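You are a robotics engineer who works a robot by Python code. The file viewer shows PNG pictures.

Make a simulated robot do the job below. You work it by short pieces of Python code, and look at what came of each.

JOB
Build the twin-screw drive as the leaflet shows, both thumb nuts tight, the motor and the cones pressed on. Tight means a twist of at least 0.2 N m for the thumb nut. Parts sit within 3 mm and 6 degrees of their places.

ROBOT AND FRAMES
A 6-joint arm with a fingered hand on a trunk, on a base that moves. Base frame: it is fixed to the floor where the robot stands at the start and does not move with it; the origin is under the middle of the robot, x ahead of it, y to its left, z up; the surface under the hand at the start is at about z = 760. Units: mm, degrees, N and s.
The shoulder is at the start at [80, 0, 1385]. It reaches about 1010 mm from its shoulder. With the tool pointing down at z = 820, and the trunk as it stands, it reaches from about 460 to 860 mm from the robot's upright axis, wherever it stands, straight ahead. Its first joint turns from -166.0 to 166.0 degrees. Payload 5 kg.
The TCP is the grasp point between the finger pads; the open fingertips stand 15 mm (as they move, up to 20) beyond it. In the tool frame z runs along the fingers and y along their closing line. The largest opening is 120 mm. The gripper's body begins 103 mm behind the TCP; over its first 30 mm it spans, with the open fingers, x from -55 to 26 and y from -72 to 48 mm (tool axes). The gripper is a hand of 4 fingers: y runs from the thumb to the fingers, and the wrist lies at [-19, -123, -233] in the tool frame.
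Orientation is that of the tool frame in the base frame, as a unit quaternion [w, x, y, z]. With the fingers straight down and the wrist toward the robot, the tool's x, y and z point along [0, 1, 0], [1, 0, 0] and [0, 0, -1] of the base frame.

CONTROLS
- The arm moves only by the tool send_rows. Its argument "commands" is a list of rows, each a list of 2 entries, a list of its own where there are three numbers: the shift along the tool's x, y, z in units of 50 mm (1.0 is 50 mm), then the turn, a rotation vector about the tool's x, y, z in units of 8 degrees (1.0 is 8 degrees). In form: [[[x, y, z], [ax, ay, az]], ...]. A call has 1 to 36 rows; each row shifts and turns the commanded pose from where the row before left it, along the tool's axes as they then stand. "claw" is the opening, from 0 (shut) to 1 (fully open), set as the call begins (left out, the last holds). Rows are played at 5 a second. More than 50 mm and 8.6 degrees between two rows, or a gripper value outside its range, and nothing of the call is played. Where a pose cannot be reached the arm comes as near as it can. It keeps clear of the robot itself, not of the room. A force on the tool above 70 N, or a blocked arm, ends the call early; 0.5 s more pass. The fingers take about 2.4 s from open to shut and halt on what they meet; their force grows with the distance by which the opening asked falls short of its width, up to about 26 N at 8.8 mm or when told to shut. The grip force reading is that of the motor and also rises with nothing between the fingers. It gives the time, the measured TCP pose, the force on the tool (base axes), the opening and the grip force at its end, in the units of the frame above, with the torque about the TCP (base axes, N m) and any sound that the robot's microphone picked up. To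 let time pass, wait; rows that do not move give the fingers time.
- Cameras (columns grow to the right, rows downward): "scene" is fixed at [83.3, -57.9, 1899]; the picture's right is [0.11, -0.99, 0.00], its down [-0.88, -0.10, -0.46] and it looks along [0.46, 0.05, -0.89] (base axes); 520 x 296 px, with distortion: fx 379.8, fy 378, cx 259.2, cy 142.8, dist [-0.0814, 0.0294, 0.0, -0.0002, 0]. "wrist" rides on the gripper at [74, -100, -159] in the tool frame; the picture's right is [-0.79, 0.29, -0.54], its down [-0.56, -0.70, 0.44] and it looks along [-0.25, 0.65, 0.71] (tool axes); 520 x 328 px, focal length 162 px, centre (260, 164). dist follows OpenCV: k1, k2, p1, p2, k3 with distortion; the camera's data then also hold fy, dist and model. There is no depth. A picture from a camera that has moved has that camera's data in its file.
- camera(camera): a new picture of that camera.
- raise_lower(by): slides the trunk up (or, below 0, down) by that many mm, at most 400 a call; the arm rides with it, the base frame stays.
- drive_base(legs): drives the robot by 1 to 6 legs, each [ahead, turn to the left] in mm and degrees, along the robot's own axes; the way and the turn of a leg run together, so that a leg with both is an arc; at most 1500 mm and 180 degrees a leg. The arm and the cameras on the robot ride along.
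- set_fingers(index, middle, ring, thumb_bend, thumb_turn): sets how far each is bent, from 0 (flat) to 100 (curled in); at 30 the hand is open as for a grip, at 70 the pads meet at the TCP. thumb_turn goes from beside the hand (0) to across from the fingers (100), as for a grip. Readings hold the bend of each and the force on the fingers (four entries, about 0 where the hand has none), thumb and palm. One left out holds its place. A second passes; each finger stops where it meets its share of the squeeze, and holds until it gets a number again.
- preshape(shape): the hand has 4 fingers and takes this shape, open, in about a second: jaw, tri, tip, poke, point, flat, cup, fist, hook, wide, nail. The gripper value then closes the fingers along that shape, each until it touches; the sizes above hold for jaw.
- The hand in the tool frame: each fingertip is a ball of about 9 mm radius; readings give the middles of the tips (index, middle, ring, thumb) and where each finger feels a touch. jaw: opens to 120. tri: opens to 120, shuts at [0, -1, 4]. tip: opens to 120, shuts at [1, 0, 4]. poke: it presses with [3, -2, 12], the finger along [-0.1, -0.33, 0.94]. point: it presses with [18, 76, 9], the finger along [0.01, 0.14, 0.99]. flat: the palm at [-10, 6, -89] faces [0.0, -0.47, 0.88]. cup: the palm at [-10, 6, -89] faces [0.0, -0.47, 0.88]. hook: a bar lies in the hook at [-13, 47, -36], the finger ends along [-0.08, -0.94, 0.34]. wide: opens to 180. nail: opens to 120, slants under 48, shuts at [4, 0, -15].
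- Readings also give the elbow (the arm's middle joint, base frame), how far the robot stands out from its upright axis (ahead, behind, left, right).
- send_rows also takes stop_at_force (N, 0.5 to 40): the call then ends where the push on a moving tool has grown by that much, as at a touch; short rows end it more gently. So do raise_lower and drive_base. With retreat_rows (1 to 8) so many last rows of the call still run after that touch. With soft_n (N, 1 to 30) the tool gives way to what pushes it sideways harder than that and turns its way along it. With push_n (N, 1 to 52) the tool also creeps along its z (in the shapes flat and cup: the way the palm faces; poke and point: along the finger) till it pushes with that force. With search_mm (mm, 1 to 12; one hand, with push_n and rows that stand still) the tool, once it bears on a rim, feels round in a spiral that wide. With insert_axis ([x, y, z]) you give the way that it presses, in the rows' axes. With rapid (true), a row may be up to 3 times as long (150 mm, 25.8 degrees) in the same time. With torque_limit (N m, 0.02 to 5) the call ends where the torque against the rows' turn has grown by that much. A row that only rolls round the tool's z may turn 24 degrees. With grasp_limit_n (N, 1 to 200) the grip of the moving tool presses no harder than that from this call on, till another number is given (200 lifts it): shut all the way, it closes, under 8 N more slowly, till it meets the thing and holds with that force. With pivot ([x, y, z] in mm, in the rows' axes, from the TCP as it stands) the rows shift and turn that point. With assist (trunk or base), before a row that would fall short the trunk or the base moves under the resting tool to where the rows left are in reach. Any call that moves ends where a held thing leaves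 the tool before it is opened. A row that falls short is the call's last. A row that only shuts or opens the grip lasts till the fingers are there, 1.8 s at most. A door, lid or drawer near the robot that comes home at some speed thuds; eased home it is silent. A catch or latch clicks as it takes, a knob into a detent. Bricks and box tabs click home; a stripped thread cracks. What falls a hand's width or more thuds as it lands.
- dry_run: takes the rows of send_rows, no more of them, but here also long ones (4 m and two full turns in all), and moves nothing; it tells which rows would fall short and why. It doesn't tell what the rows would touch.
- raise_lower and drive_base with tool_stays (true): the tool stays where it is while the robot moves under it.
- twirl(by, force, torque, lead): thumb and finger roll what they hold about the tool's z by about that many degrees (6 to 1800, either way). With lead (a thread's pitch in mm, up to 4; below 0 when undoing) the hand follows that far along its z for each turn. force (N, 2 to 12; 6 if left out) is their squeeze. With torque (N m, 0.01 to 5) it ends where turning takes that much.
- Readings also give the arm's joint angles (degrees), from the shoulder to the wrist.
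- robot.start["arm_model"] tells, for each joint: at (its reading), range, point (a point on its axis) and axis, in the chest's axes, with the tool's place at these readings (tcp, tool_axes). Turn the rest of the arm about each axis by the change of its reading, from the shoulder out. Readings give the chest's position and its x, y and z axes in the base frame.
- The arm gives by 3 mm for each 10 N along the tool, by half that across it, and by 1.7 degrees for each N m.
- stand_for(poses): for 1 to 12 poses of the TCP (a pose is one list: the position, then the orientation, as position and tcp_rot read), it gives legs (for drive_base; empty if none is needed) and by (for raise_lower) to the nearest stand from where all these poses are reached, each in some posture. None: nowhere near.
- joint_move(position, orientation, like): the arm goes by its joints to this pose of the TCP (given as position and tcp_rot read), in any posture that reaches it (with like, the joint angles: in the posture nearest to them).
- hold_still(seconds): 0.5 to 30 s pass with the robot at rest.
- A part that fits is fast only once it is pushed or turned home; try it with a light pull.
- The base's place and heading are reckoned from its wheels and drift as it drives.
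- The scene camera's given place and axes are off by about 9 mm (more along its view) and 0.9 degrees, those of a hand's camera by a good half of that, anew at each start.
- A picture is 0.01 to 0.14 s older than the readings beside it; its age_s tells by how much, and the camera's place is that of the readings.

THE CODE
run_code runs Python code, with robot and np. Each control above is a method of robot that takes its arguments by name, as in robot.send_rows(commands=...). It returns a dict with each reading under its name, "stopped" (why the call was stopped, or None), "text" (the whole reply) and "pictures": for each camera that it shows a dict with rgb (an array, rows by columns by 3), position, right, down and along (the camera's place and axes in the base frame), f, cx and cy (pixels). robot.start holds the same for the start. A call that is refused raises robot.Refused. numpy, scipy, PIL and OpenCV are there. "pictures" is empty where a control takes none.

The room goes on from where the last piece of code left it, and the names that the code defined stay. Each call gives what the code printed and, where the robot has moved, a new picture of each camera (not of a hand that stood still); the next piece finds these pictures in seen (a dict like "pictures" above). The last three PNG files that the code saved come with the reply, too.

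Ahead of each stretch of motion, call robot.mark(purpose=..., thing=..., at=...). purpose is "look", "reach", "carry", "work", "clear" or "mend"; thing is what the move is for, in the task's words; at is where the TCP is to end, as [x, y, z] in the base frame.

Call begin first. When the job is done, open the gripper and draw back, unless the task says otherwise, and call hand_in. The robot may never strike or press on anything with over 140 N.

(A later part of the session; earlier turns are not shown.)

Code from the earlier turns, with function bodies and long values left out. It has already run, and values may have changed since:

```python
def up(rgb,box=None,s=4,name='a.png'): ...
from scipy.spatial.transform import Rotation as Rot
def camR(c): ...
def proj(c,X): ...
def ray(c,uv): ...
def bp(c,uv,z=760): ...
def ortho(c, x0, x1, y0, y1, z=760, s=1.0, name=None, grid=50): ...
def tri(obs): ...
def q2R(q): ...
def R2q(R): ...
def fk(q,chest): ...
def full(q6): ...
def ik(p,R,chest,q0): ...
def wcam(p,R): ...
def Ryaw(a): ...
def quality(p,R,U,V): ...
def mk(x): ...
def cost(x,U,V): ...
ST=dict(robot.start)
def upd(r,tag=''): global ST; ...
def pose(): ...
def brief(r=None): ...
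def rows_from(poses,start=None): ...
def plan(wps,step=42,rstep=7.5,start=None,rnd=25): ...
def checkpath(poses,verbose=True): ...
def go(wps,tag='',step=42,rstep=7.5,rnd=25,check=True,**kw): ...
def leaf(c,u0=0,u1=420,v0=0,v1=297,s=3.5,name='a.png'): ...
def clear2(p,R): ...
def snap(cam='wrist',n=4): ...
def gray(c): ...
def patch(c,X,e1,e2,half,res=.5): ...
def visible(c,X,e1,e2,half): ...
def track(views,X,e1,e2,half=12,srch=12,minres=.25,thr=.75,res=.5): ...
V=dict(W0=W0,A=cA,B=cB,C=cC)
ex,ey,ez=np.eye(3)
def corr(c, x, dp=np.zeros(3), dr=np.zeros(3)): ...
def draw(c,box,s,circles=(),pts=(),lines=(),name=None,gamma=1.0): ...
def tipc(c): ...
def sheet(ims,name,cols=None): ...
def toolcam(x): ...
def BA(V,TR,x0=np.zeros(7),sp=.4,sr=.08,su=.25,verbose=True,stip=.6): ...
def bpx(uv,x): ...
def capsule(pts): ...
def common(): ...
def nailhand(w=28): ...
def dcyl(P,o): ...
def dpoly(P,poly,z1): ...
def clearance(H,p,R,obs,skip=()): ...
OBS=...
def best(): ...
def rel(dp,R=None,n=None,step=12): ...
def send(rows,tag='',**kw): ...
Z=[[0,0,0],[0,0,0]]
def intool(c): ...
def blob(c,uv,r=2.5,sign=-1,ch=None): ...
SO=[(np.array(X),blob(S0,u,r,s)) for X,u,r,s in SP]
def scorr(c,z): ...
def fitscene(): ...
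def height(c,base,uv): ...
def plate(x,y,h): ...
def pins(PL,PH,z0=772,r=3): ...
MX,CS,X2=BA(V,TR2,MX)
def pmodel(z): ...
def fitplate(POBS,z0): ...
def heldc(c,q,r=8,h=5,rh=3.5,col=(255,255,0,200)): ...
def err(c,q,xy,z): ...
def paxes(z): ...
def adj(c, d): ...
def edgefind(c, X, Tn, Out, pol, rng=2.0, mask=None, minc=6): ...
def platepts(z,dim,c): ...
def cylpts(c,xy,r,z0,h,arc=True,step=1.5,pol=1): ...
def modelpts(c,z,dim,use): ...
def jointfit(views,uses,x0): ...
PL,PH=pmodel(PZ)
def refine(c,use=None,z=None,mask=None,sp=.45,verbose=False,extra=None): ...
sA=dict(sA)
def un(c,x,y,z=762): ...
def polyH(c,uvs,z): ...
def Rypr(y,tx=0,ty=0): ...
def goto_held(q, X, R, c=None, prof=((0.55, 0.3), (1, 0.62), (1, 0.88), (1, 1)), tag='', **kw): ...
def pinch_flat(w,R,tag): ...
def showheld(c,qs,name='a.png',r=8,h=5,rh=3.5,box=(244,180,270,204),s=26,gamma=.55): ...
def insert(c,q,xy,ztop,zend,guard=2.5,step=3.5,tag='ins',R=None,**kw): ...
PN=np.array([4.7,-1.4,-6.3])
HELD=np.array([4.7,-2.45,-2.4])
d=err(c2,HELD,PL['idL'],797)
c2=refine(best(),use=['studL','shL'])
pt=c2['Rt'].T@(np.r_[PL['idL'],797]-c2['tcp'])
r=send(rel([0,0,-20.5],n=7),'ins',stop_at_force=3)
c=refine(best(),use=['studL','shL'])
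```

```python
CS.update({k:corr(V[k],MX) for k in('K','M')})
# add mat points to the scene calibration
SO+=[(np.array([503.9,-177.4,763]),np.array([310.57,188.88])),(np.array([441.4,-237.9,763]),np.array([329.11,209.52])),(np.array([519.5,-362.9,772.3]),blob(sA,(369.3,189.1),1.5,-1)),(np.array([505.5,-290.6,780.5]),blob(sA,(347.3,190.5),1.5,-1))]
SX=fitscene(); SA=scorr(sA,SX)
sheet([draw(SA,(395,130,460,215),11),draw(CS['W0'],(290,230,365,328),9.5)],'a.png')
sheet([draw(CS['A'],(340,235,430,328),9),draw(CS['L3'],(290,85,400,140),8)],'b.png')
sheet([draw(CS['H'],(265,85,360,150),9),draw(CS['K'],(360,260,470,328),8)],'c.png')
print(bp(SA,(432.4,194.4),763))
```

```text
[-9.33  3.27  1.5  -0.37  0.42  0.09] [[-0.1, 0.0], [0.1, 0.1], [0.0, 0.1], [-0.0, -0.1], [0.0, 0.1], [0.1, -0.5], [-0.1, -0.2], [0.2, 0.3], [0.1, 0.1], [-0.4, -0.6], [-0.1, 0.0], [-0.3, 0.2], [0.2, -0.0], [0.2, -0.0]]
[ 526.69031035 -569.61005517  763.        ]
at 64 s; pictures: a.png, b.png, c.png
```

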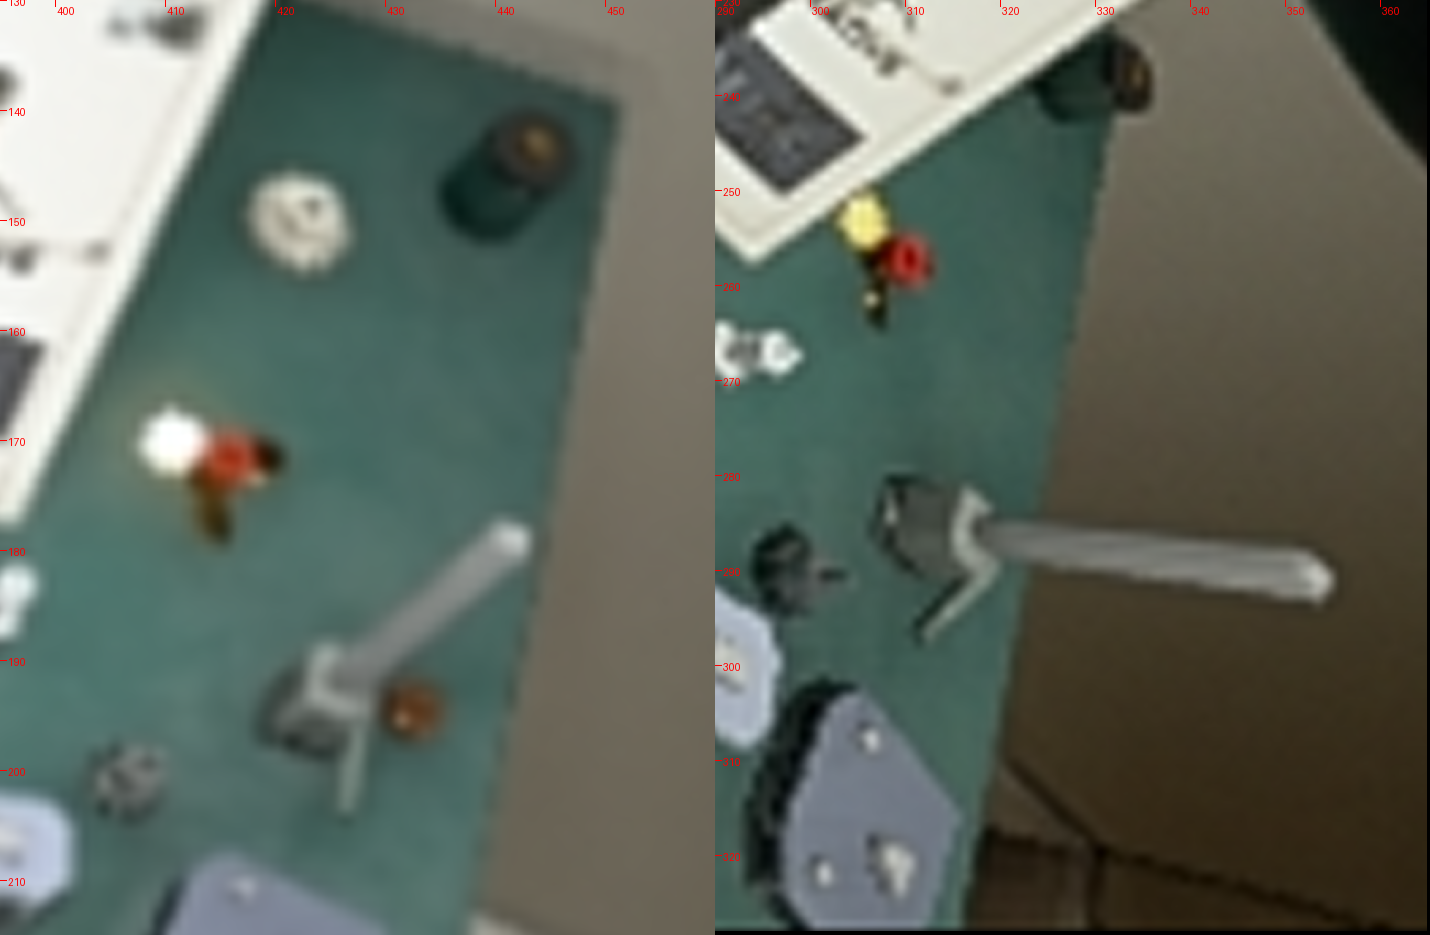

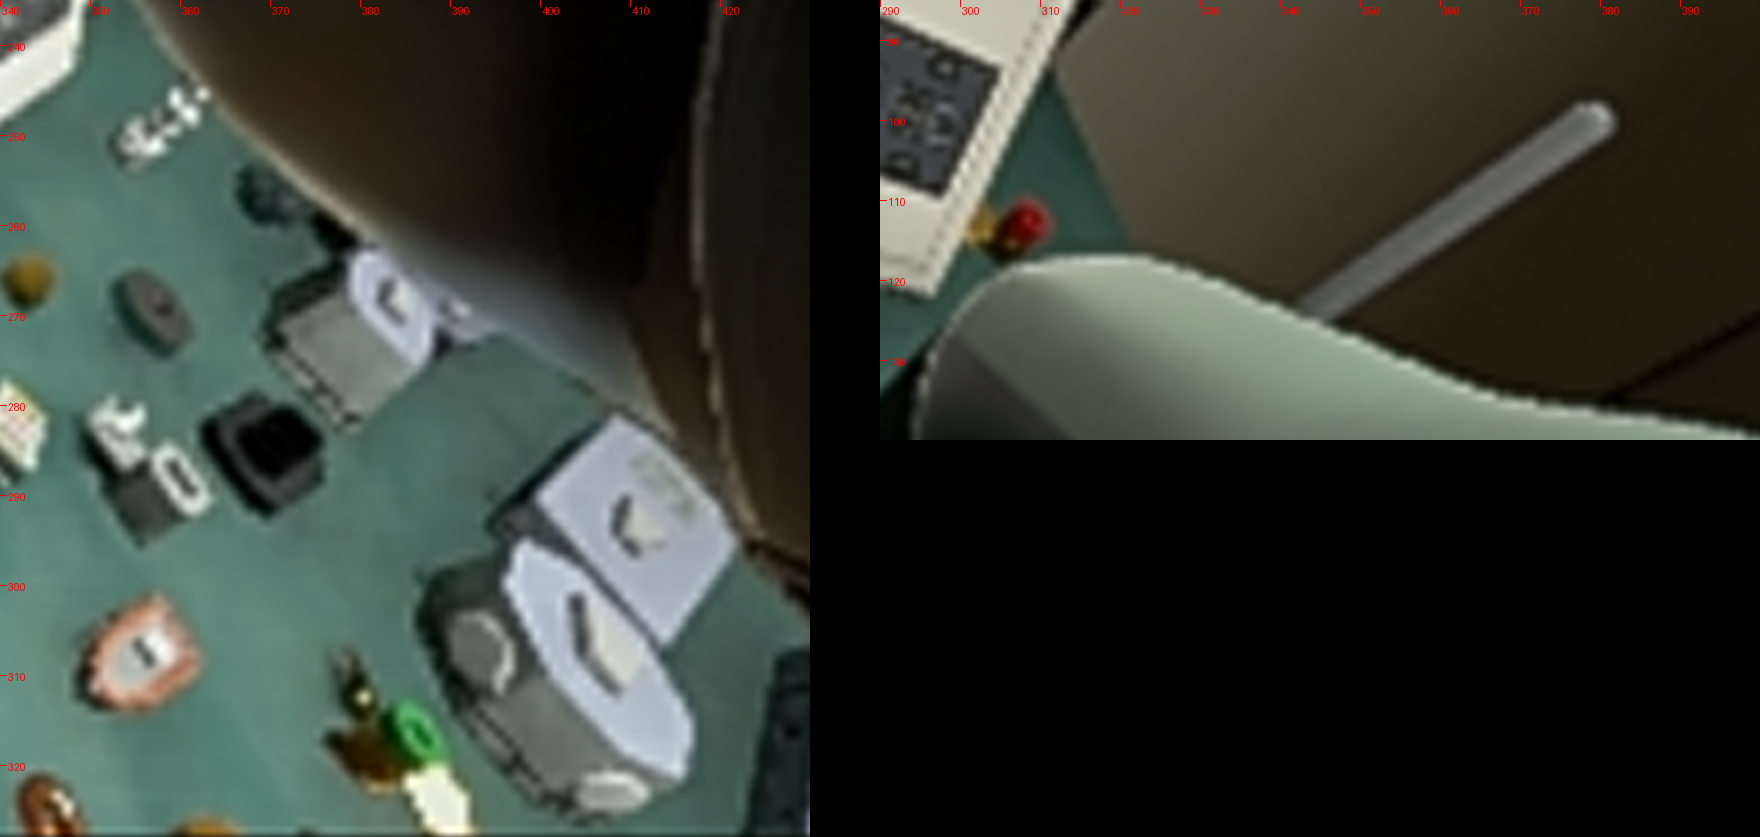

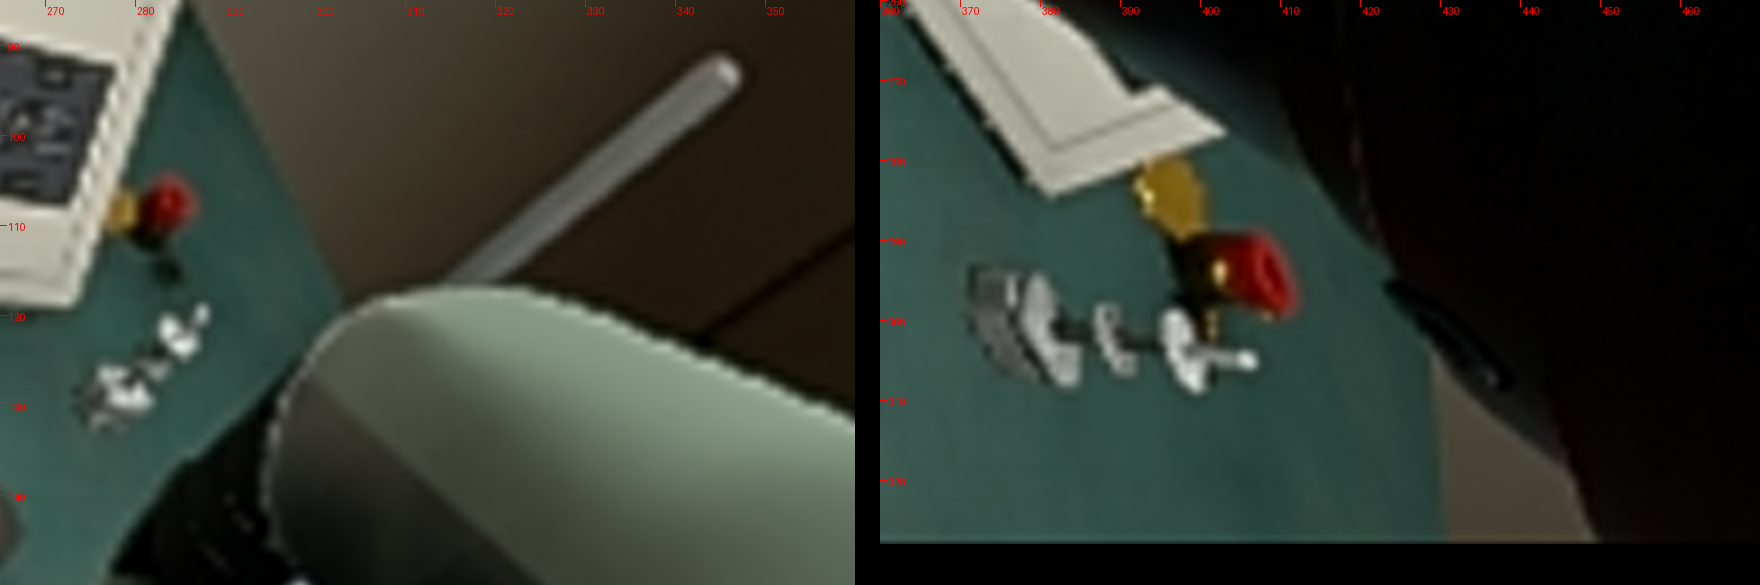

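```python
W=CS['W0']; Hc=CS['H']; K_=CS['K']; L3=CS['L3']; A_=CS['A']
for n,obs in dict(masttop=[(SA,(441.4,179.0)),(W,(353.7,291.0)),(Hc,(345.8,92.8)),(L3,(380,99.8))],
  mastshoulder=[(SA,(425.2,192.8)),(W,(317.6,286.2))],gaffend=[(SA,(426.4,203.6)),(W,(311.6,297.2))],
  red=[(SA,(416,171.3)),(W,(310.3,257.2)),(Hc,(284,107.3)),(K_,(409,294.3))],motor=[(SA,(443.6,143.2)),(W,(334.2,237.7))],
  piniontop=[(SA,(408.6,199.2)),(W,(303.3,290.5))],pinion=[(SA,(406.3,201.2)),(W,(297,289.8)),(A_,(369.5,256.3))],
  ant=[(W,(298.6,267.3)),(Hc,(287.5,119.8)),(K_,(406,304.8))],slabpost=[(SA,(417.1,210.3)),(W,(306.2,307.6))],tower=[(SA,(393.4,207.3)),(W,(290.3,299.3)),(A_,(384,268.5))]).items():
    X,e=tri(obs); print(n,X.round(1),np.abs(e).max())
print('mast foot',bp(SA,(421.8,195.3),760),bp(W,(310.2,284.8),760))
print('edge',bp(SA,(451.5,139.3),760),bp(SA,(437.5,213),760),bp(W,(332,242),760),bp(W,(316,327),760))
sheet([ortho(SA,400,760,-660,-400,z=762,s=3,grid=20),ortho(W,400,760,-660,-400,z=762,s=3,grid=20)],'a.png')
```

```text
masttop [ 519.6 -535.1  907.7] 0.49
mastshoulder [ 519.1 -533.7  793.7] 0.52
gaffend [ 493.9 -548.2  760.5] 0.15
red [ 595.7 -515.8  776.3] 0.4
motor [ 698.8 -608.7  799.2] 0.07
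piniontop [ 493.2 -480.7  790.4] 0.4
pinion [ 493.9 -481.4  767.3] 0.61
ant [ 540.1 -441.5  804.7] 0.49
slabpost [ 461.7 -508.6  780. ] 0.15
tower [ 460.9 -430.5  798.2] 0.84
mast foot [ 521.21457486 -535.8662697   760.        ] [ 522.97223086 -539.13441789  760.        ]
edge [ 739.53647577 -658.38878399  760.        ] [ 466.80503523 -581.86048158  760.        ] [ 702.35878319 -646.33356051  760.        ] [ 430.79723884 -572.39720921  760.        ]
at 64 s; pictures: a.png
```

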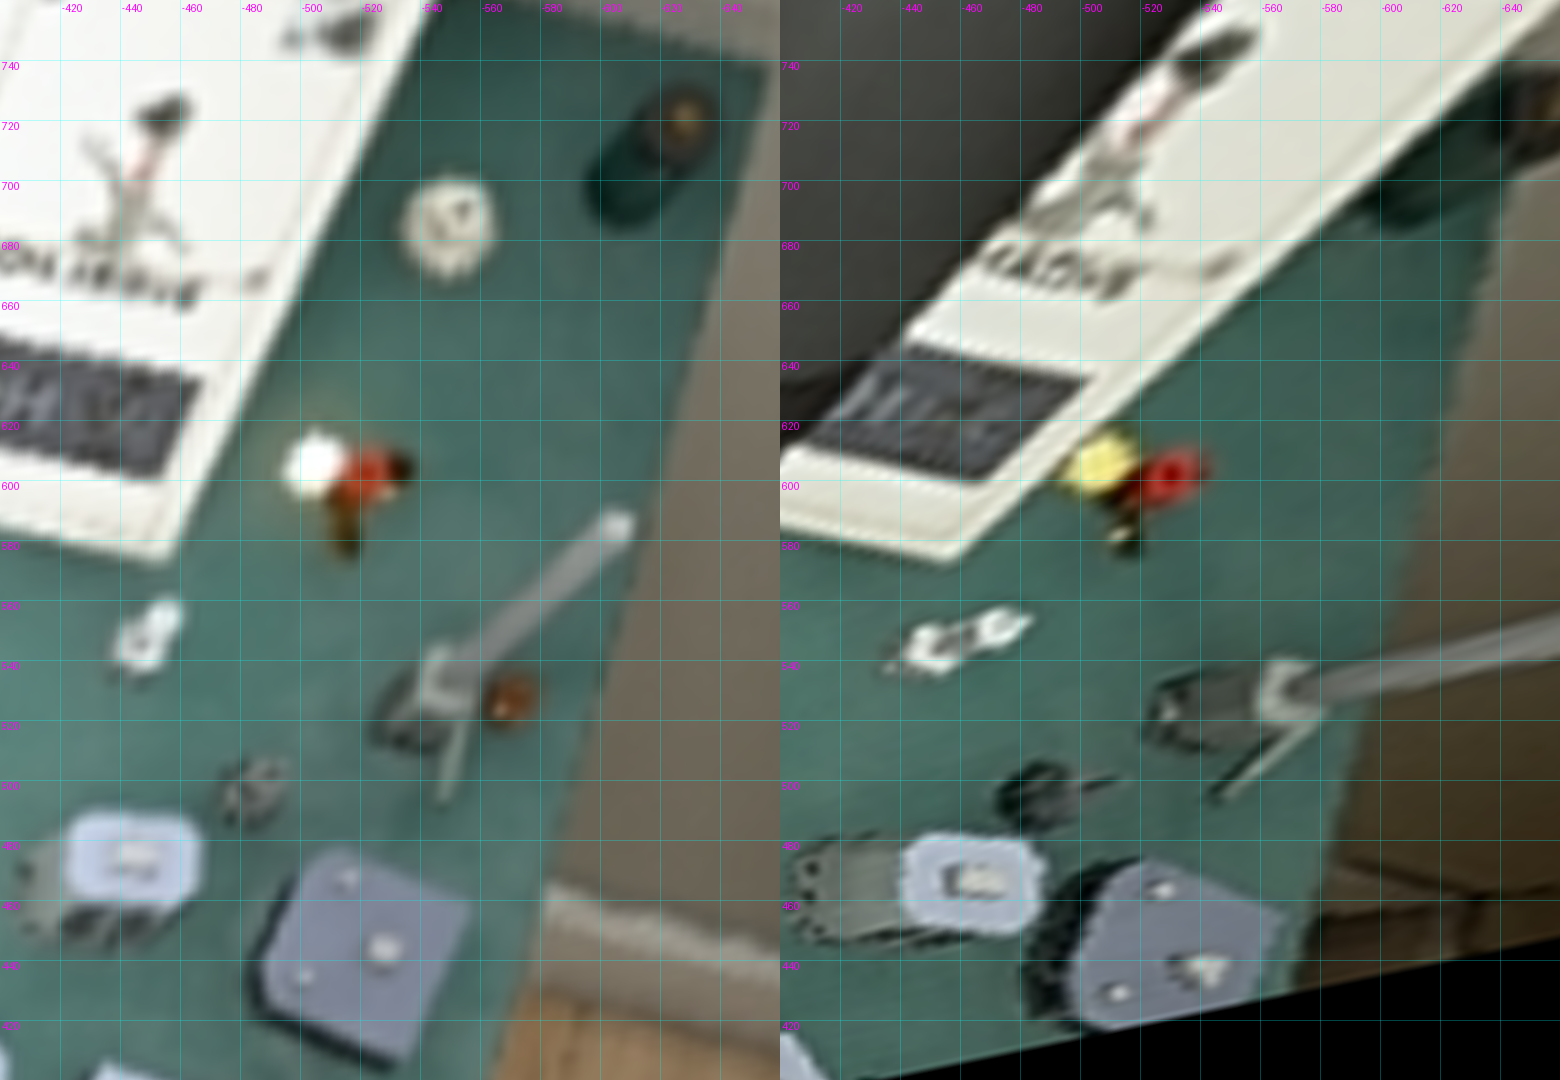

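```python
OBS.update(mast=(520,-535,6.5,911),mastfoot=(520,-535,14,796),leg1=(497,-546.5,3,766),leg1b=(505,-543,3,780),leg2=(534,-556,3,766),leg2b=(529,-548,3,780),
 piece=([(471,-500),(453,-552),(402,-528),(420,-482)],781),pinion=(493.5,-481,11,770),pinions=(493.5,-481,3,792),tower=(460,-428,27,800),ant=(540,-441,9,806),red=(595.7,-515.8,27,777),motor=(698.8,-608.7,15,800),id2=(682,-547,16,778))
w4=np.array([526.7,-569.6,760.])
H=nailhand(24); Hb=np.r_[H,capsule([((14,20,-95),15),((12,-30,-110),17),((10,-60,-140),19)])]
for yaw in(-25,-15,-8,0):
    for ty in(0,8):
        R=Rypr(yaw,0,ty); print(yaw,ty,(R[:,2]).round(2),clearance(Hb,w4-R@PN,R,OBS)[:5],ik(w4-R@PN,R,np.array([0,0,1384.3-150]),[45,30,0,80,0,-80,-40])[1].round(1))
```

```text
-25 0 [ 0.  0. -1.] [(-2.3, 'mast'), (1.1, 'leg1'), (4.2, 'leg1b'), (7.5, 'mastfoot'), (14.2, 'leg2b')] 0.0
-25 8 [ 0.06  0.13 -0.99] [(2.2, 'leg1'), (6.0, 'leg1b'), (9.0, 'mastfoot'), (11.9, 'mast'), (15.0, 'leg2')] 0.0
-15 0 [ 0.  0. -1.] [(0.9, 'mast'), (5.9, 'leg1'), (9.6, 'leg1b'), (11.1, 'mastfoot'), (12.0, 'leg2')] 0.0
-15 8 [ 0.04  0.13 -0.99] [(7.3, 'leg1'), (11.3, 'leg1b'), (12.5, 'mastfoot'), (12.8, 'leg2'), (14.8, 'mast')] 0.0
-8 0 [ 0.  0. -1.] [(2.7, 'mast'), (9.4, 'leg1'), (10.3, 'leg2'), (13.0, 'leg1b'), (13.5, 'mastfoot')] 0.0
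-8 8 [ 0.02  0.14 -0.99] [(11.0, 'leg1'), (11.1, 'leg2'), (14.6, 'leg1b'), (14.8, 'mastfoot'), (16.4, 'mast')] 0.0
0 0 [ 0.  0. -1.] [(3.8, 'mast'), (8.3, 'leg2'), (13.5, 'leg1'), (16.1, 'mastfoot'), (16.5, 'leg1b')] 0.0
0 8 [ 0.    0.14 -0.99] [(9.2, 'leg2'), (15.0, 'leg1'), (17.4, 'mast'), (17.4, 'mastfoot'), (18.0, 'leg1b')] 0.0
at 64 s; pictures: none, as the robot has not moved
```

```python
R=Rypr(-8,0,8); pm,Rm=pose(); p=w4-R@PN+[0,-4,186]
wps=[(pm+[0,0,90],Rm),(np.array([590,20,930.]),Ryaw(15)),(np.array([545,-400,950.]),Rypr(-4,0,5)),(p,R)]
ps=plan(wps,rnd=40); checkpath(ps); print(len(ps),min(clearance(Hb,a,b,OBS,skip=['idL'])[0] for a,b in ps[2:]))
robot.mark(purpose='clear',thing='washer',at=(pm+[0,0,40]).tolist())
r=send([Z],'open',claw=24/120)
robot.mark(purpose='reach',thing='washer',at=(w4-R@PN).tolist())
r=go(wps,'N',rnd=40)
c=best(); V['N']=c['raw']; CS['N']=c
draw(c,(140,120,340,328),6,[(w4,8),(w4+[0,0,5],8)],lines=[[(520,-535,760),(520,-535,908)]],name='a.png',gamma=.7)
ortho(c,420,760,-660,-400,z=762,s=4,grid=20,name='b.png')
```

```text
ik worst 0.0 end q [ 63.  53.   0.  44.  34. -80. -53.] elbow [ 241. -308. 1168.] min elbow z 982
26 (38.8, 'mast')
t 64.9 p [511.9 346.3 774.4] ypr [32.7 -0.2 -0.1] F [0.6, 1.3, -0.4] M [0.0, -0.02, 0.02] w 23.3 gf 0.0 stop None
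t 70.7 p [ 535.3 -578.6  937.6] ypr [-7.5  0.1  7.9] F [0.3, 0.4, 0.2] M [-0.05, 0.02, 0.01] w 24.1 gf 0.1 stop None
at 71 s; pictures: scene, wrist, a.png, b.png
```

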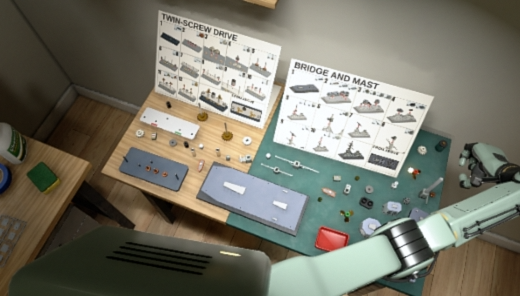

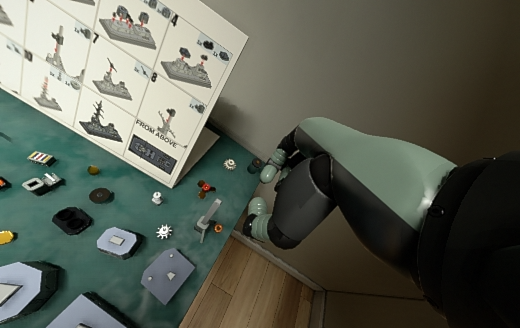

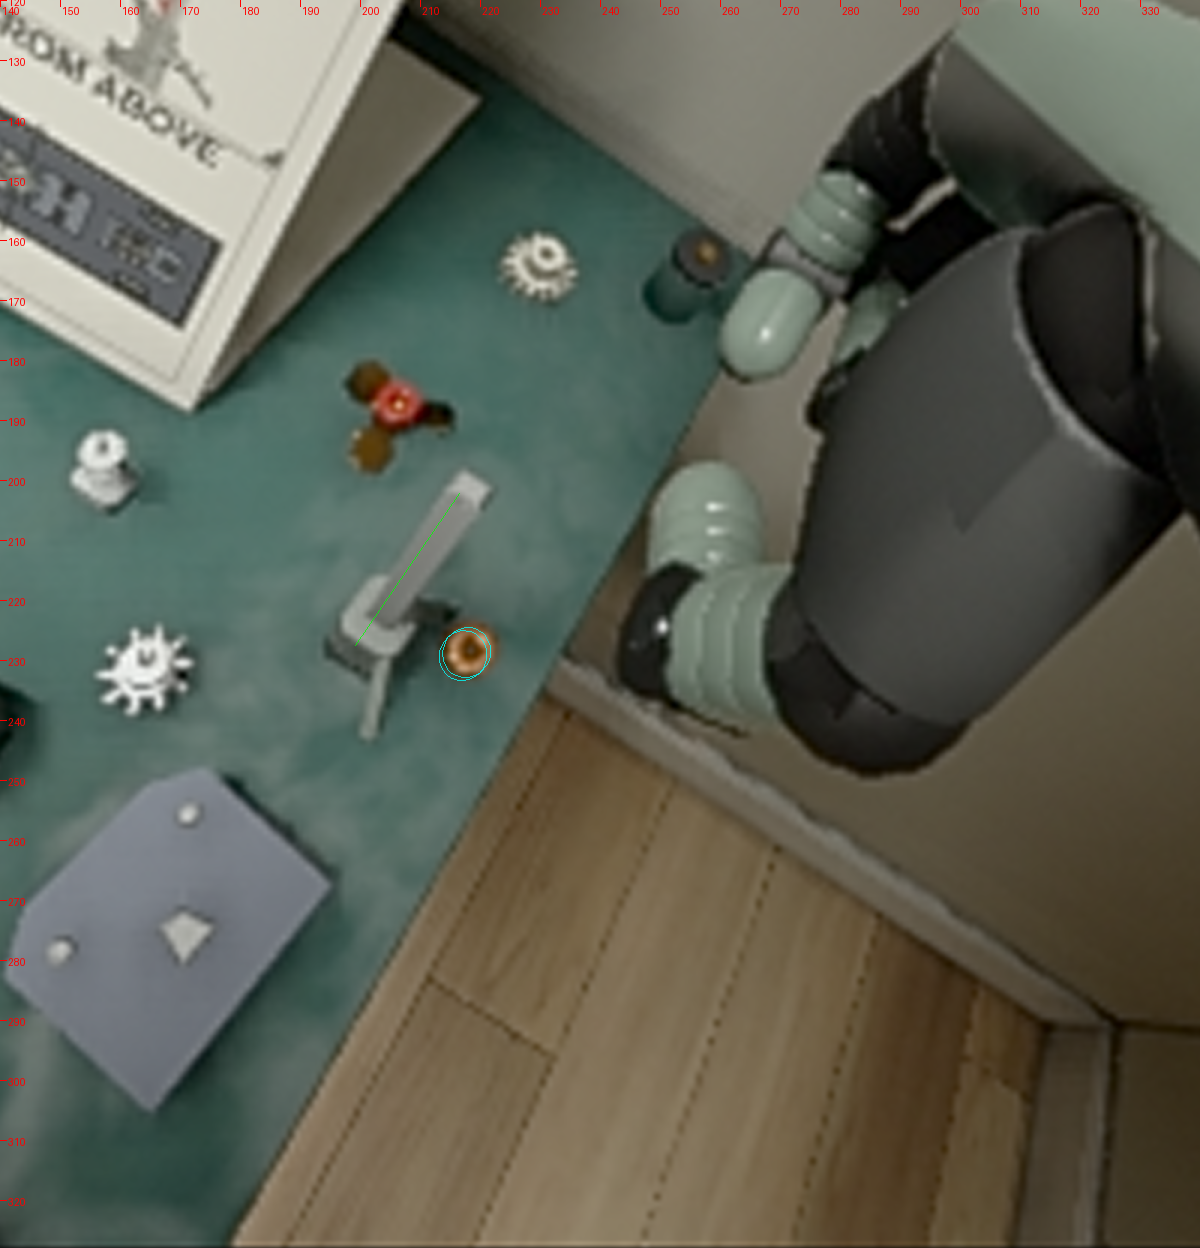

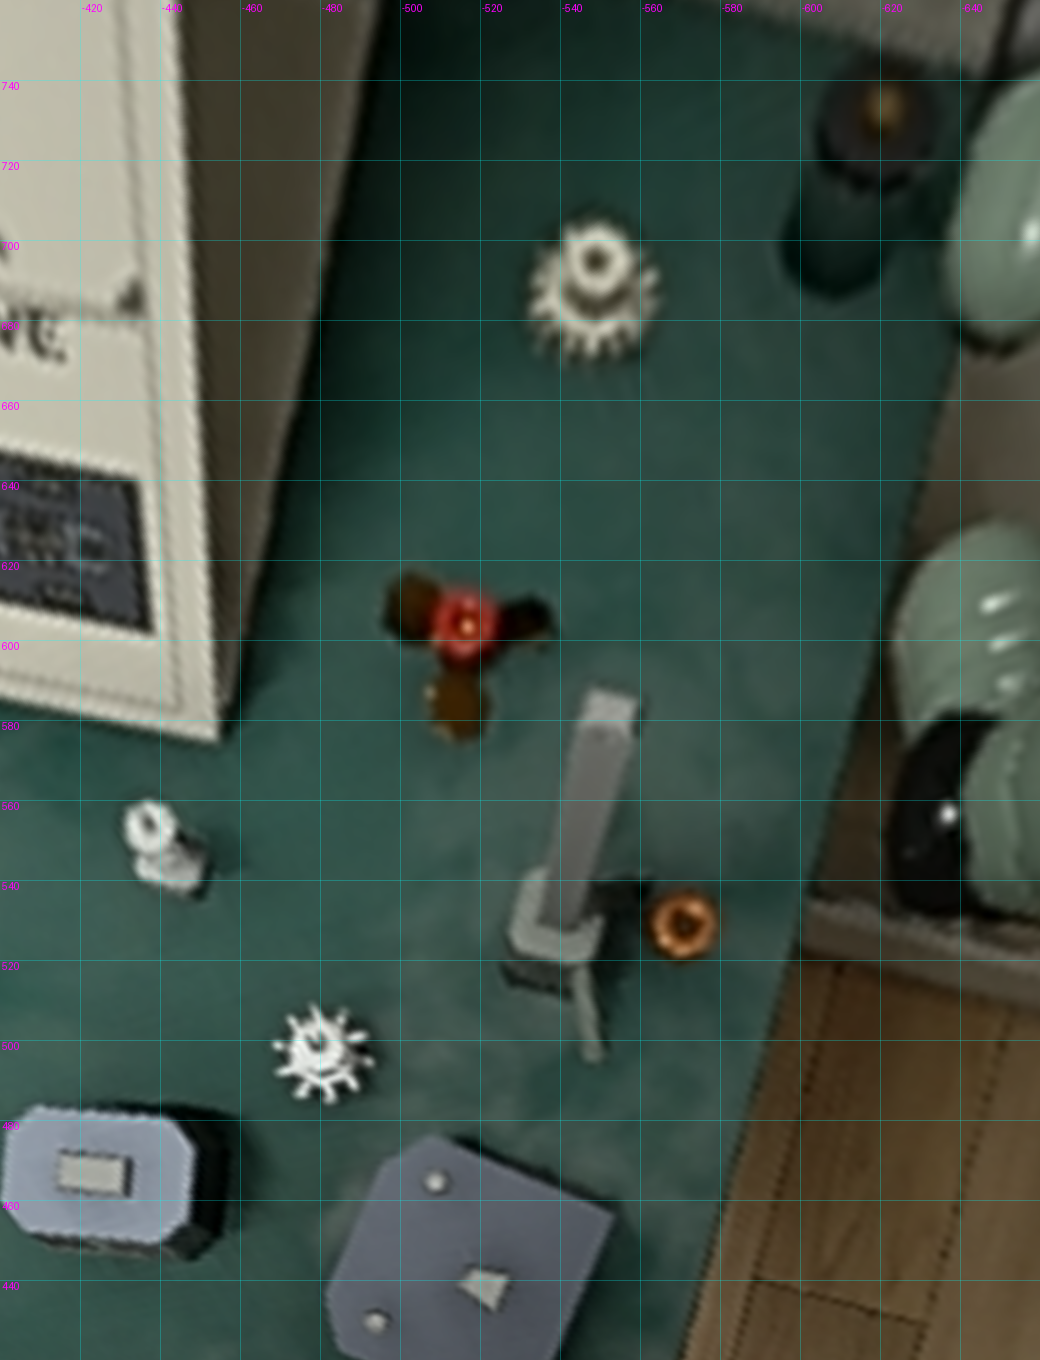

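```python
RCMD=q2R(ST['tcp_rot'])
def pose(): return np.array(ST['position'],float), RCMD.copy()
def track_cmd(rows,r):
    global RCMD
    R=RCMD.copy(); L=0
    for s,a in rows: R=R@Rot.from_rotvec(np.radians(np.array(a,float)*8)).as_matrix(); L+=50*np.linalg.norm(s)
    Rm=q2R(r['tcp_rot']); e=Rot.from_matrix(Rm@R.T).as_rotvec()
    if np.degrees(np.linalg.norm(e))>1.5 and r['stopped']: R=Rm
    elif L>40 and not r['stopped']: R=Rot.from_rotvec(.2*e).as_matrix()@R
    RCMD=R
def send(rows,tag='',**kw):
    r=upd(robot.send_rows(commands=rows,**kw),tag); track_cmd(rows,r); brief(r); return r
def go(wps,tag='',step=42,rstep=7.5,rnd=25,check=True,**kw):
    ps=plan(wps,step,rstep,rnd=rnd); rows=rows_from(ps)
    if check:
        d=robot.dry_run(commands=rows[:36])
        if 'every row is in reach' not in d['text']: 
            print(d['text']); raise RuntimeError('not in reach')
    while rows:
        r=send(rows[:36],tag,**kw); rows=rows[36:]
        if r['stopped']: break
    return r
N_=CS['N']
print(tri([(N_,(218.3,201.2)),(W,(353.7,291.0)),(Hc,(345.8,92.8))])[0], bp(N_,(217.9,228.4),762.5), bp(N_,(215,222),760), bp(N_,(201.3,242),760))
w4=np.r_[bp(N_,(217.9,228.4),762.5)[:2],760]
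OBS.update(mast=(521.5,-536,6.5,911),mastfoot=(521.5,-536,14,796),leg1=(497,-547.5,3,766),leg2=(538,-561,2.5,763),leg2a=(535,-556.5,2.5,771),leg2b=(531,-550,3,782))
pm,Rm=pose(); print([clearance(Hb,pm-[0,0,k],Rm,OBS)[0] for k in range(0,150,20)])
for yaw in(-8,-12,-16):
    R=Rypr(yaw,0,8); print(yaw,clearance(Hb,w4-R@PN,R,OBS)[:5],clearance(nailhand(11),w4-R@PN,R,OBS)[:2])
r=upd(robot.raise_lower(by=-145),'trunk'); brief(r)
c=best(); V['O']=c['raw']; CS['O']=c
draw(c,(180,140,320,270),9,[(w4,8),(w4+[0,0,5],8)],lines=[[(521.5,-536,760),(521.5,-536,908)]],name='a.png',gamma=.7)
```

```text
[ 520.67835848 -536.2647554   908.15931937] [ 527.91521928 -569.92938032  762.5       ] [ 538.780385   -560.44365243  760.        ] [ 496.71035457 -548.32872275  760.        ]
[(45.6, 'mast'), (31.8, 'mast'), (24.8, 'mast'), (24.7, 'mast'), (24.7, 'mast'), (24.7, 'mast'), (22.0, 'mast'), (19.7, 'mast')]
-8 [(7.1, 'leg2'), (10.3, 'leg1'), (11.4, 'leg2a'), (14.3, 'mastfoot'), (14.7, 'leg1b')] [(3.5, 'leg2'), (7.4, 'leg2a')]
-12 [(7.9, 'leg2'), (8.2, 'leg1'), (12.4, 'leg2a'), (12.8, 'leg1b'), (13.0, 'mastfoot')] [(4.3, 'leg2'), (8.3, 'leg2a')]
-16 [(6.1, 'leg1'), (8.8, 'leg2'), (10.7, 'leg1b'), (11.6, 'mastfoot'), (13.3, 'leg2a')] [(5.0, 'leg2'), (6.6, 'leg1')]
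t 73.0 p [ 534.5 -579.1  793.9] ypr [-7.5  0.2  7.8] F [0.1, 0.2, -0.3] M [0.02, -0.01, -0.02] w 24.1 gf 0.0 stop None
at 73 s; pictures: scene, wrist, a.png
```

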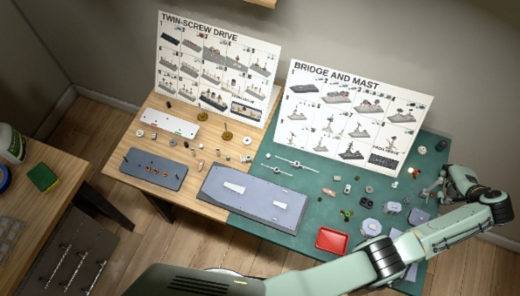

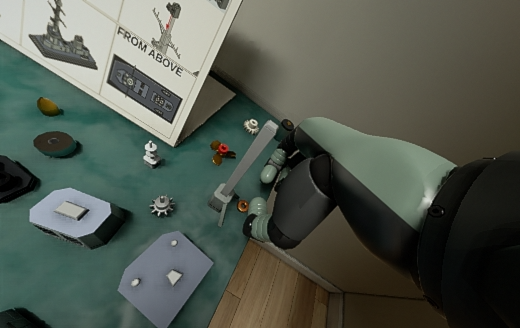

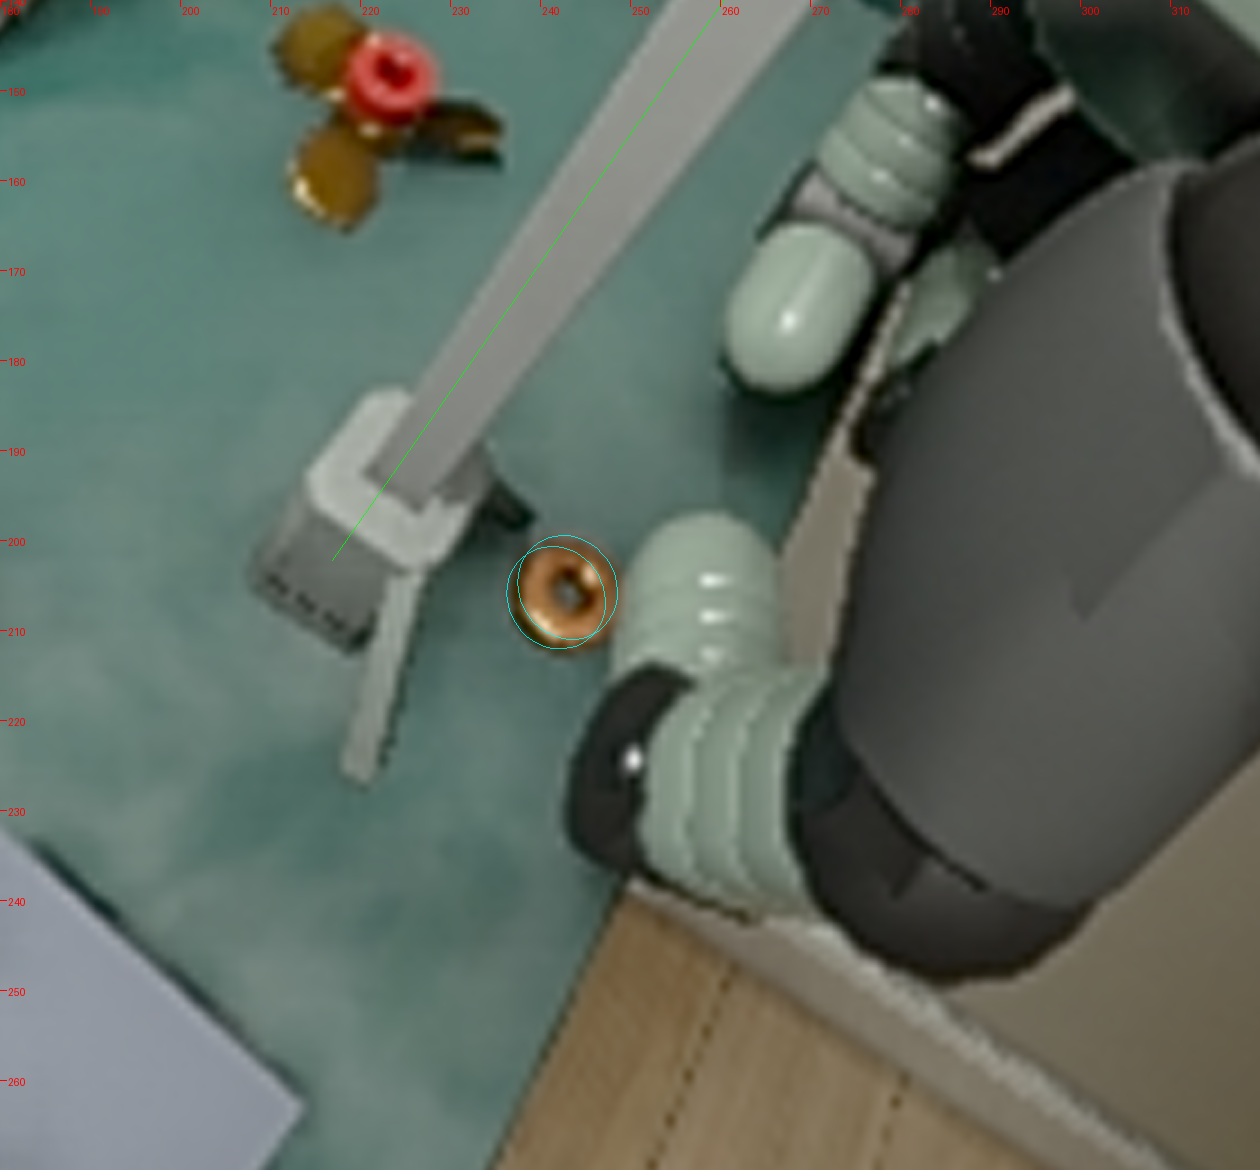

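```python
w4=np.r_[bp(c,(242.7,205.8),762.5)[:2],760]; print(w4)
R=Rypr(-11,0,8); PN=np.array([4.9,-1.4,-6.0])
r=goto_held(PN,w4+[0,0,7],R,c,prof=((.45,.2),(.9,.5),(1,.8),(1,1)),tag='P')
c=best(); V['P']=c['raw']; CS['P']=c; print((w4-(c['tcp']+c['Rt']@PN)).round(1))
draw(c,(210,130,320,240),10,[(w4,8),(w4+[0,0,5],8)]+tipc(c),name='a.png',gamma=.7)
```

```text
[ 527.9116673  -570.20917484  760.        ]
t 74.3 p [ 528.7 -573.6  760. ] ypr [-11.2   0.2   8. ] F [0.4, -0.1, -0.5] M [-0.02, -0.02, -0.02] w 24.1 gf 0.0 stop None
[-1.2 -0.8 -6.3]
at 74 s; pictures: scene, wrist, a.png
```

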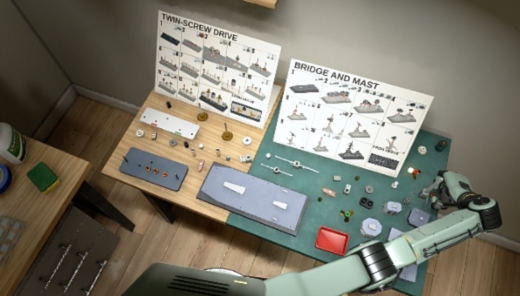

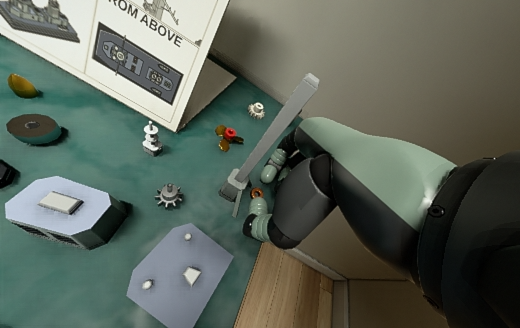

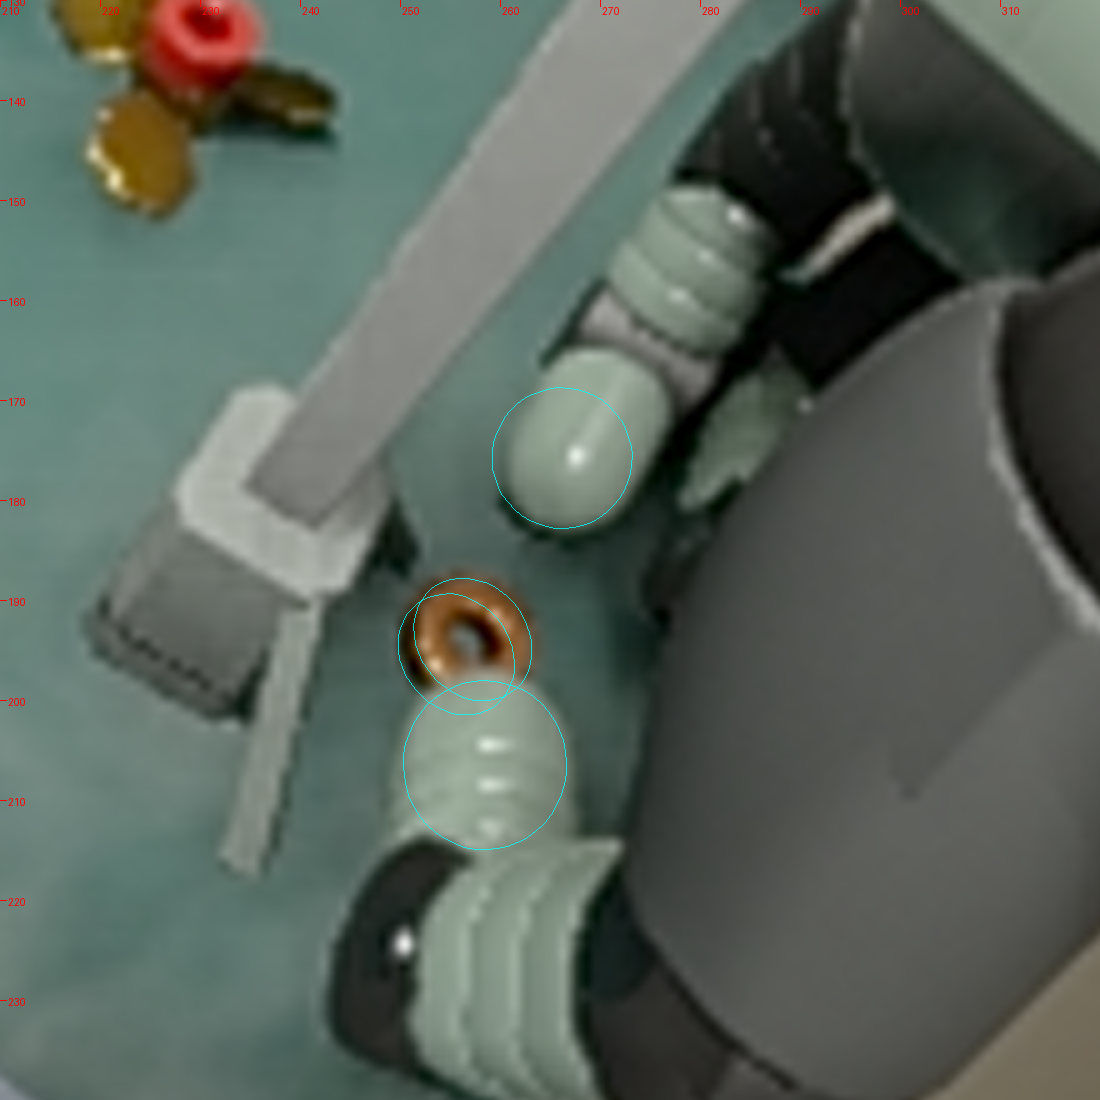

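```python
r=pinch_flat(w4,R,'w4')
robot.mark(purpose='carry',thing='washer',at=[*PL['shL'],773])
r=send(rel([0,-4,32],n=4),'lift'); print(r.get('touch'),r['finger forces'],r['fingertips'])
c=best(); cL4=c
def showheld(c,qs,name='a.png',r=8,h=5,rh=3.5,box=(244,180,270,204),s=26,gamma=.55,n=ez):
    sheet([draw(intool(c),box,s,[(np.array(q)-n*h,r,n),(np.array(q),r,n),(np.array(q)-n*h,rh,n)],gamma=gamma) for q in qs],name)
nl=-R.T@ez
showheld(c,[(4.7,-2.3,-2.4)],n=nl)
R2=Rypr(12,0,8); p=np.r_[PL['shL'],792]-R2@np.array([4.7,-2.3,-2.4]); pm,Rm=pose()
wps=[(pm+[0,-15,150],Rm),(np.array([545,-430,935.]),Rypr(-9,0,8)),(np.array([590,-200,885.]),Rypr(-3,0,8)),(np.array([570,150,880.]),Rypr(8,0,8)),(p+[0,-10,65],R2),(p,R2)]
ps=plan(wps,rnd=30); checkpath(ps); print(len(ps),[clearance(Hb,a,b,OBS,skip=['shL'])[0] for a,b in ps])
print(robot.dry_run(commands=rows_from(ps))['text'])
print(clearance(nailhand(24),p-[0,0,17],R2,OBS,skip=['shL'])[:3])
```

```text
to go [-1.2 -0.8 -6.3]
t 75.5 p [ 527.1 -575.9  753.8] ypr [-11.2   0.3   8. ] F [0.2, -0.7, 0.7] M [0.01, -0.02, -0.02] w 23.9 gf 0.1 stop stopped in row 4: the force on the tool changed by as much as was asked; the commanded pose now lies on the row's line, as far along as the tool got
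[0.0, 0.0, 0.0, 0.0, 0.7, 0.0] [ 1.4  1.5 -0.4]
t 77.7 p [ 527.2 -575.7  753.8] ypr [-11.2   0.2   7.9] F [1.5, -0.4, 4.0] M [0.03, 0.06, -0.03] w 7.2 gf 5.3 stop None
[[6.2, 4.8, -9.8], None, None, [5.0, -10.0, -8.8]] [4.8, 0.0, 0.0, 0.0, 4.7, 0.0] [[5.5, 11.3, -13.8], [-11.1, -2.8, -67.3], [-32.4, -7.3, -75.9], [3.0, -16.8, -16.8]]
t 78.9 p [ 527.8 -581.4  784.8] ypr [-11.2   0.2   7.9] F [0.7, -0.9, 0.0] M [0.01, -0.03, 0.0] w 7.0 gf 5.6 stop None
[[8.3, 6.3, -6.2], None, None, [8.5, -9.6, -6.5]] [4.3, 0.1, 0.0, 0.0, 4.2, 0.0] [[5.5, 11.3, -13.8], [-11.1, -2.8, -67.3], [-32.9, -6.1, -75.2], [2.7, -16.2, -17.0]]
ik worst 0.0 end q [-42.  15.   0. 109. -12. -89.  29.] elbow [187.  96. 856.] min elbow z 856
30 [(24.8, 'mast'), (34.0, 'mast'), (38.0, 'mast'), (45.2, 'mast'), (34.2, 'mast'), (34.6, 'mast'), (54.2, 'mast'), (73.9, 'mast'), (102.9, 'mast'), (137.3, 'mast'), (137.6, 'cone2'), (131.4, 'coll'), (119.2, 'yardp'), (103.7, 'yardp'), (102.3, 'yardp2'), (107.6, 'yardm'), (106.8, 'yard'), (109.1, 'yard'), (108.7, 'sh2'), (80.0, 'sh2'), (65.1, 'sh2'), (71.6, 'sh2'), (82.0, 'sh2'), (78.4, 'studR'), (66.6, 'studR'), (73.5, 'studR'), (68.4, 'idL'), (48.9, 'idL'), (23.5, 'idL'), (15.6, 'idL')]
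every row is in reach
fingertips at the last pose, as now bent (base frame): [[533.0, 382.0, 805.0], [524.0, 356.0, 856.0], [526.0, 333.0, 861.0], [507.0, 374.0, 808.0]]
[(13.0, 'idL'), (13.3, 'pin'), (23.2, 'idR')]
at 79 s; pictures: scene, wrist, a.png
```

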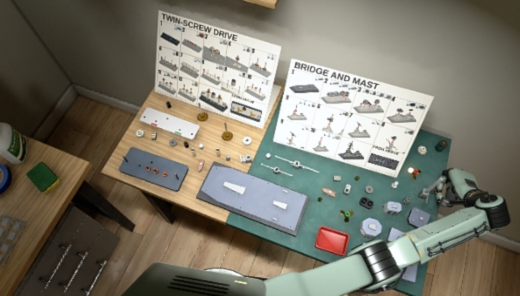

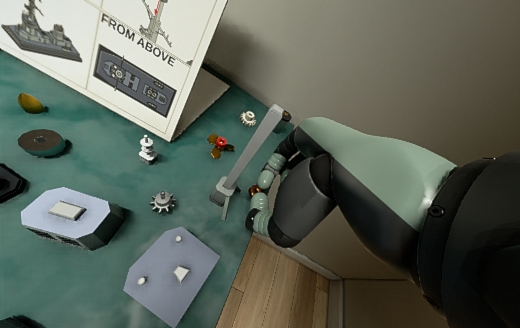

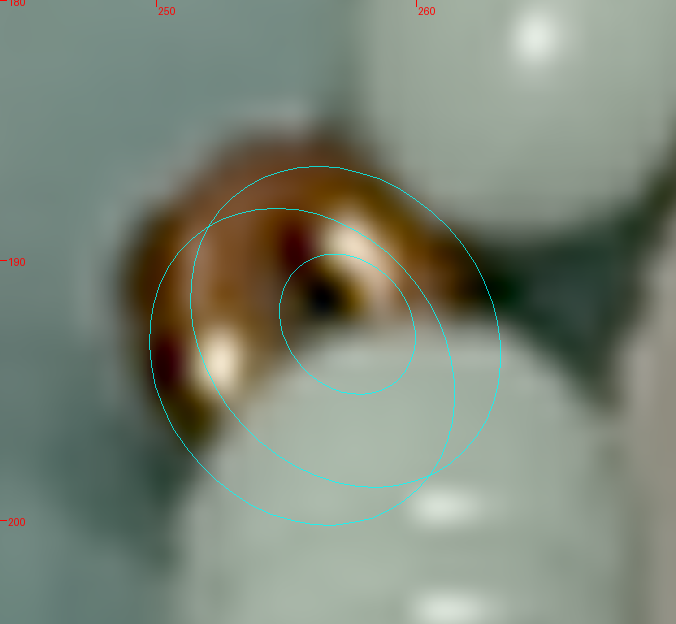

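```python
HELD=np.array([6.8,-1.9,-2.2]); showheld(c,[HELD],'c.png',n=nl)
p=np.r_[PL['shL'],792]-R2@HELD
wps=[(pm+[0,-15,150],Rm),(np.array([545,-430,935.]),Rypr(-9,0,8)),(np.array([590,-200,885.]),Rypr(-3,0,8)),(np.array([570,150,880.]),Rypr(8,0,8)),(p+[0,-10,65],R2),(p,R2)]
r=go(wps,'Q',rnd=30); print(r.get('touch'),r['finger forces'],r['fingertips'])
c=refine(best(),use=['studL','shL']); V['Q']=c['raw']; print(err(c,HELD,PL['shL'],787).round(2))
def heldc(c,q,r=8,h=5,rh=3.5,col=(255,255,0,200),n=None):
    b=c['tcp']+c['Rt']@q; n=-ez if n is None else n
    return [(b,r,n,col),(b-n*h,r,n,col),(b-n*h,rh,n,col)]
draw(c,(205,145,285,235),11,pins(PL,PH,774.5)+heldc(c,HELD),name='a.png',gamma=.55)
showheld(c,[HELD],'b.png',gamma=.5,n=nl)
```

```text
t 85.3 p [523.  373.2 791.3] ypr [11.8 -0.1  8.4] F [0.2, 0.1, 0.0] M [-0.02, -0.01, 0.01] w 6.7 gf 5.1 stop None
[[9.6, 5.8, -6.1], None, None, [8.9, -9.9, -6.6]] [3.8, 0.1, 0.1, 0.1, 3.9, 0.1] [[5.5, 11.3, -13.8], [-11.1, -2.8, -67.3], [-32.9, -6.1, -75.2], [2.7, -16.2, -17.0]]
refine [ 0.73  0.23  0.15 -0.03 -0.02  0.12] 143 med px 0.11
[-3.97 -1.77 -7.32]
at 85 s; pictures: scene, wrist, c.png, a.png, b.png
```

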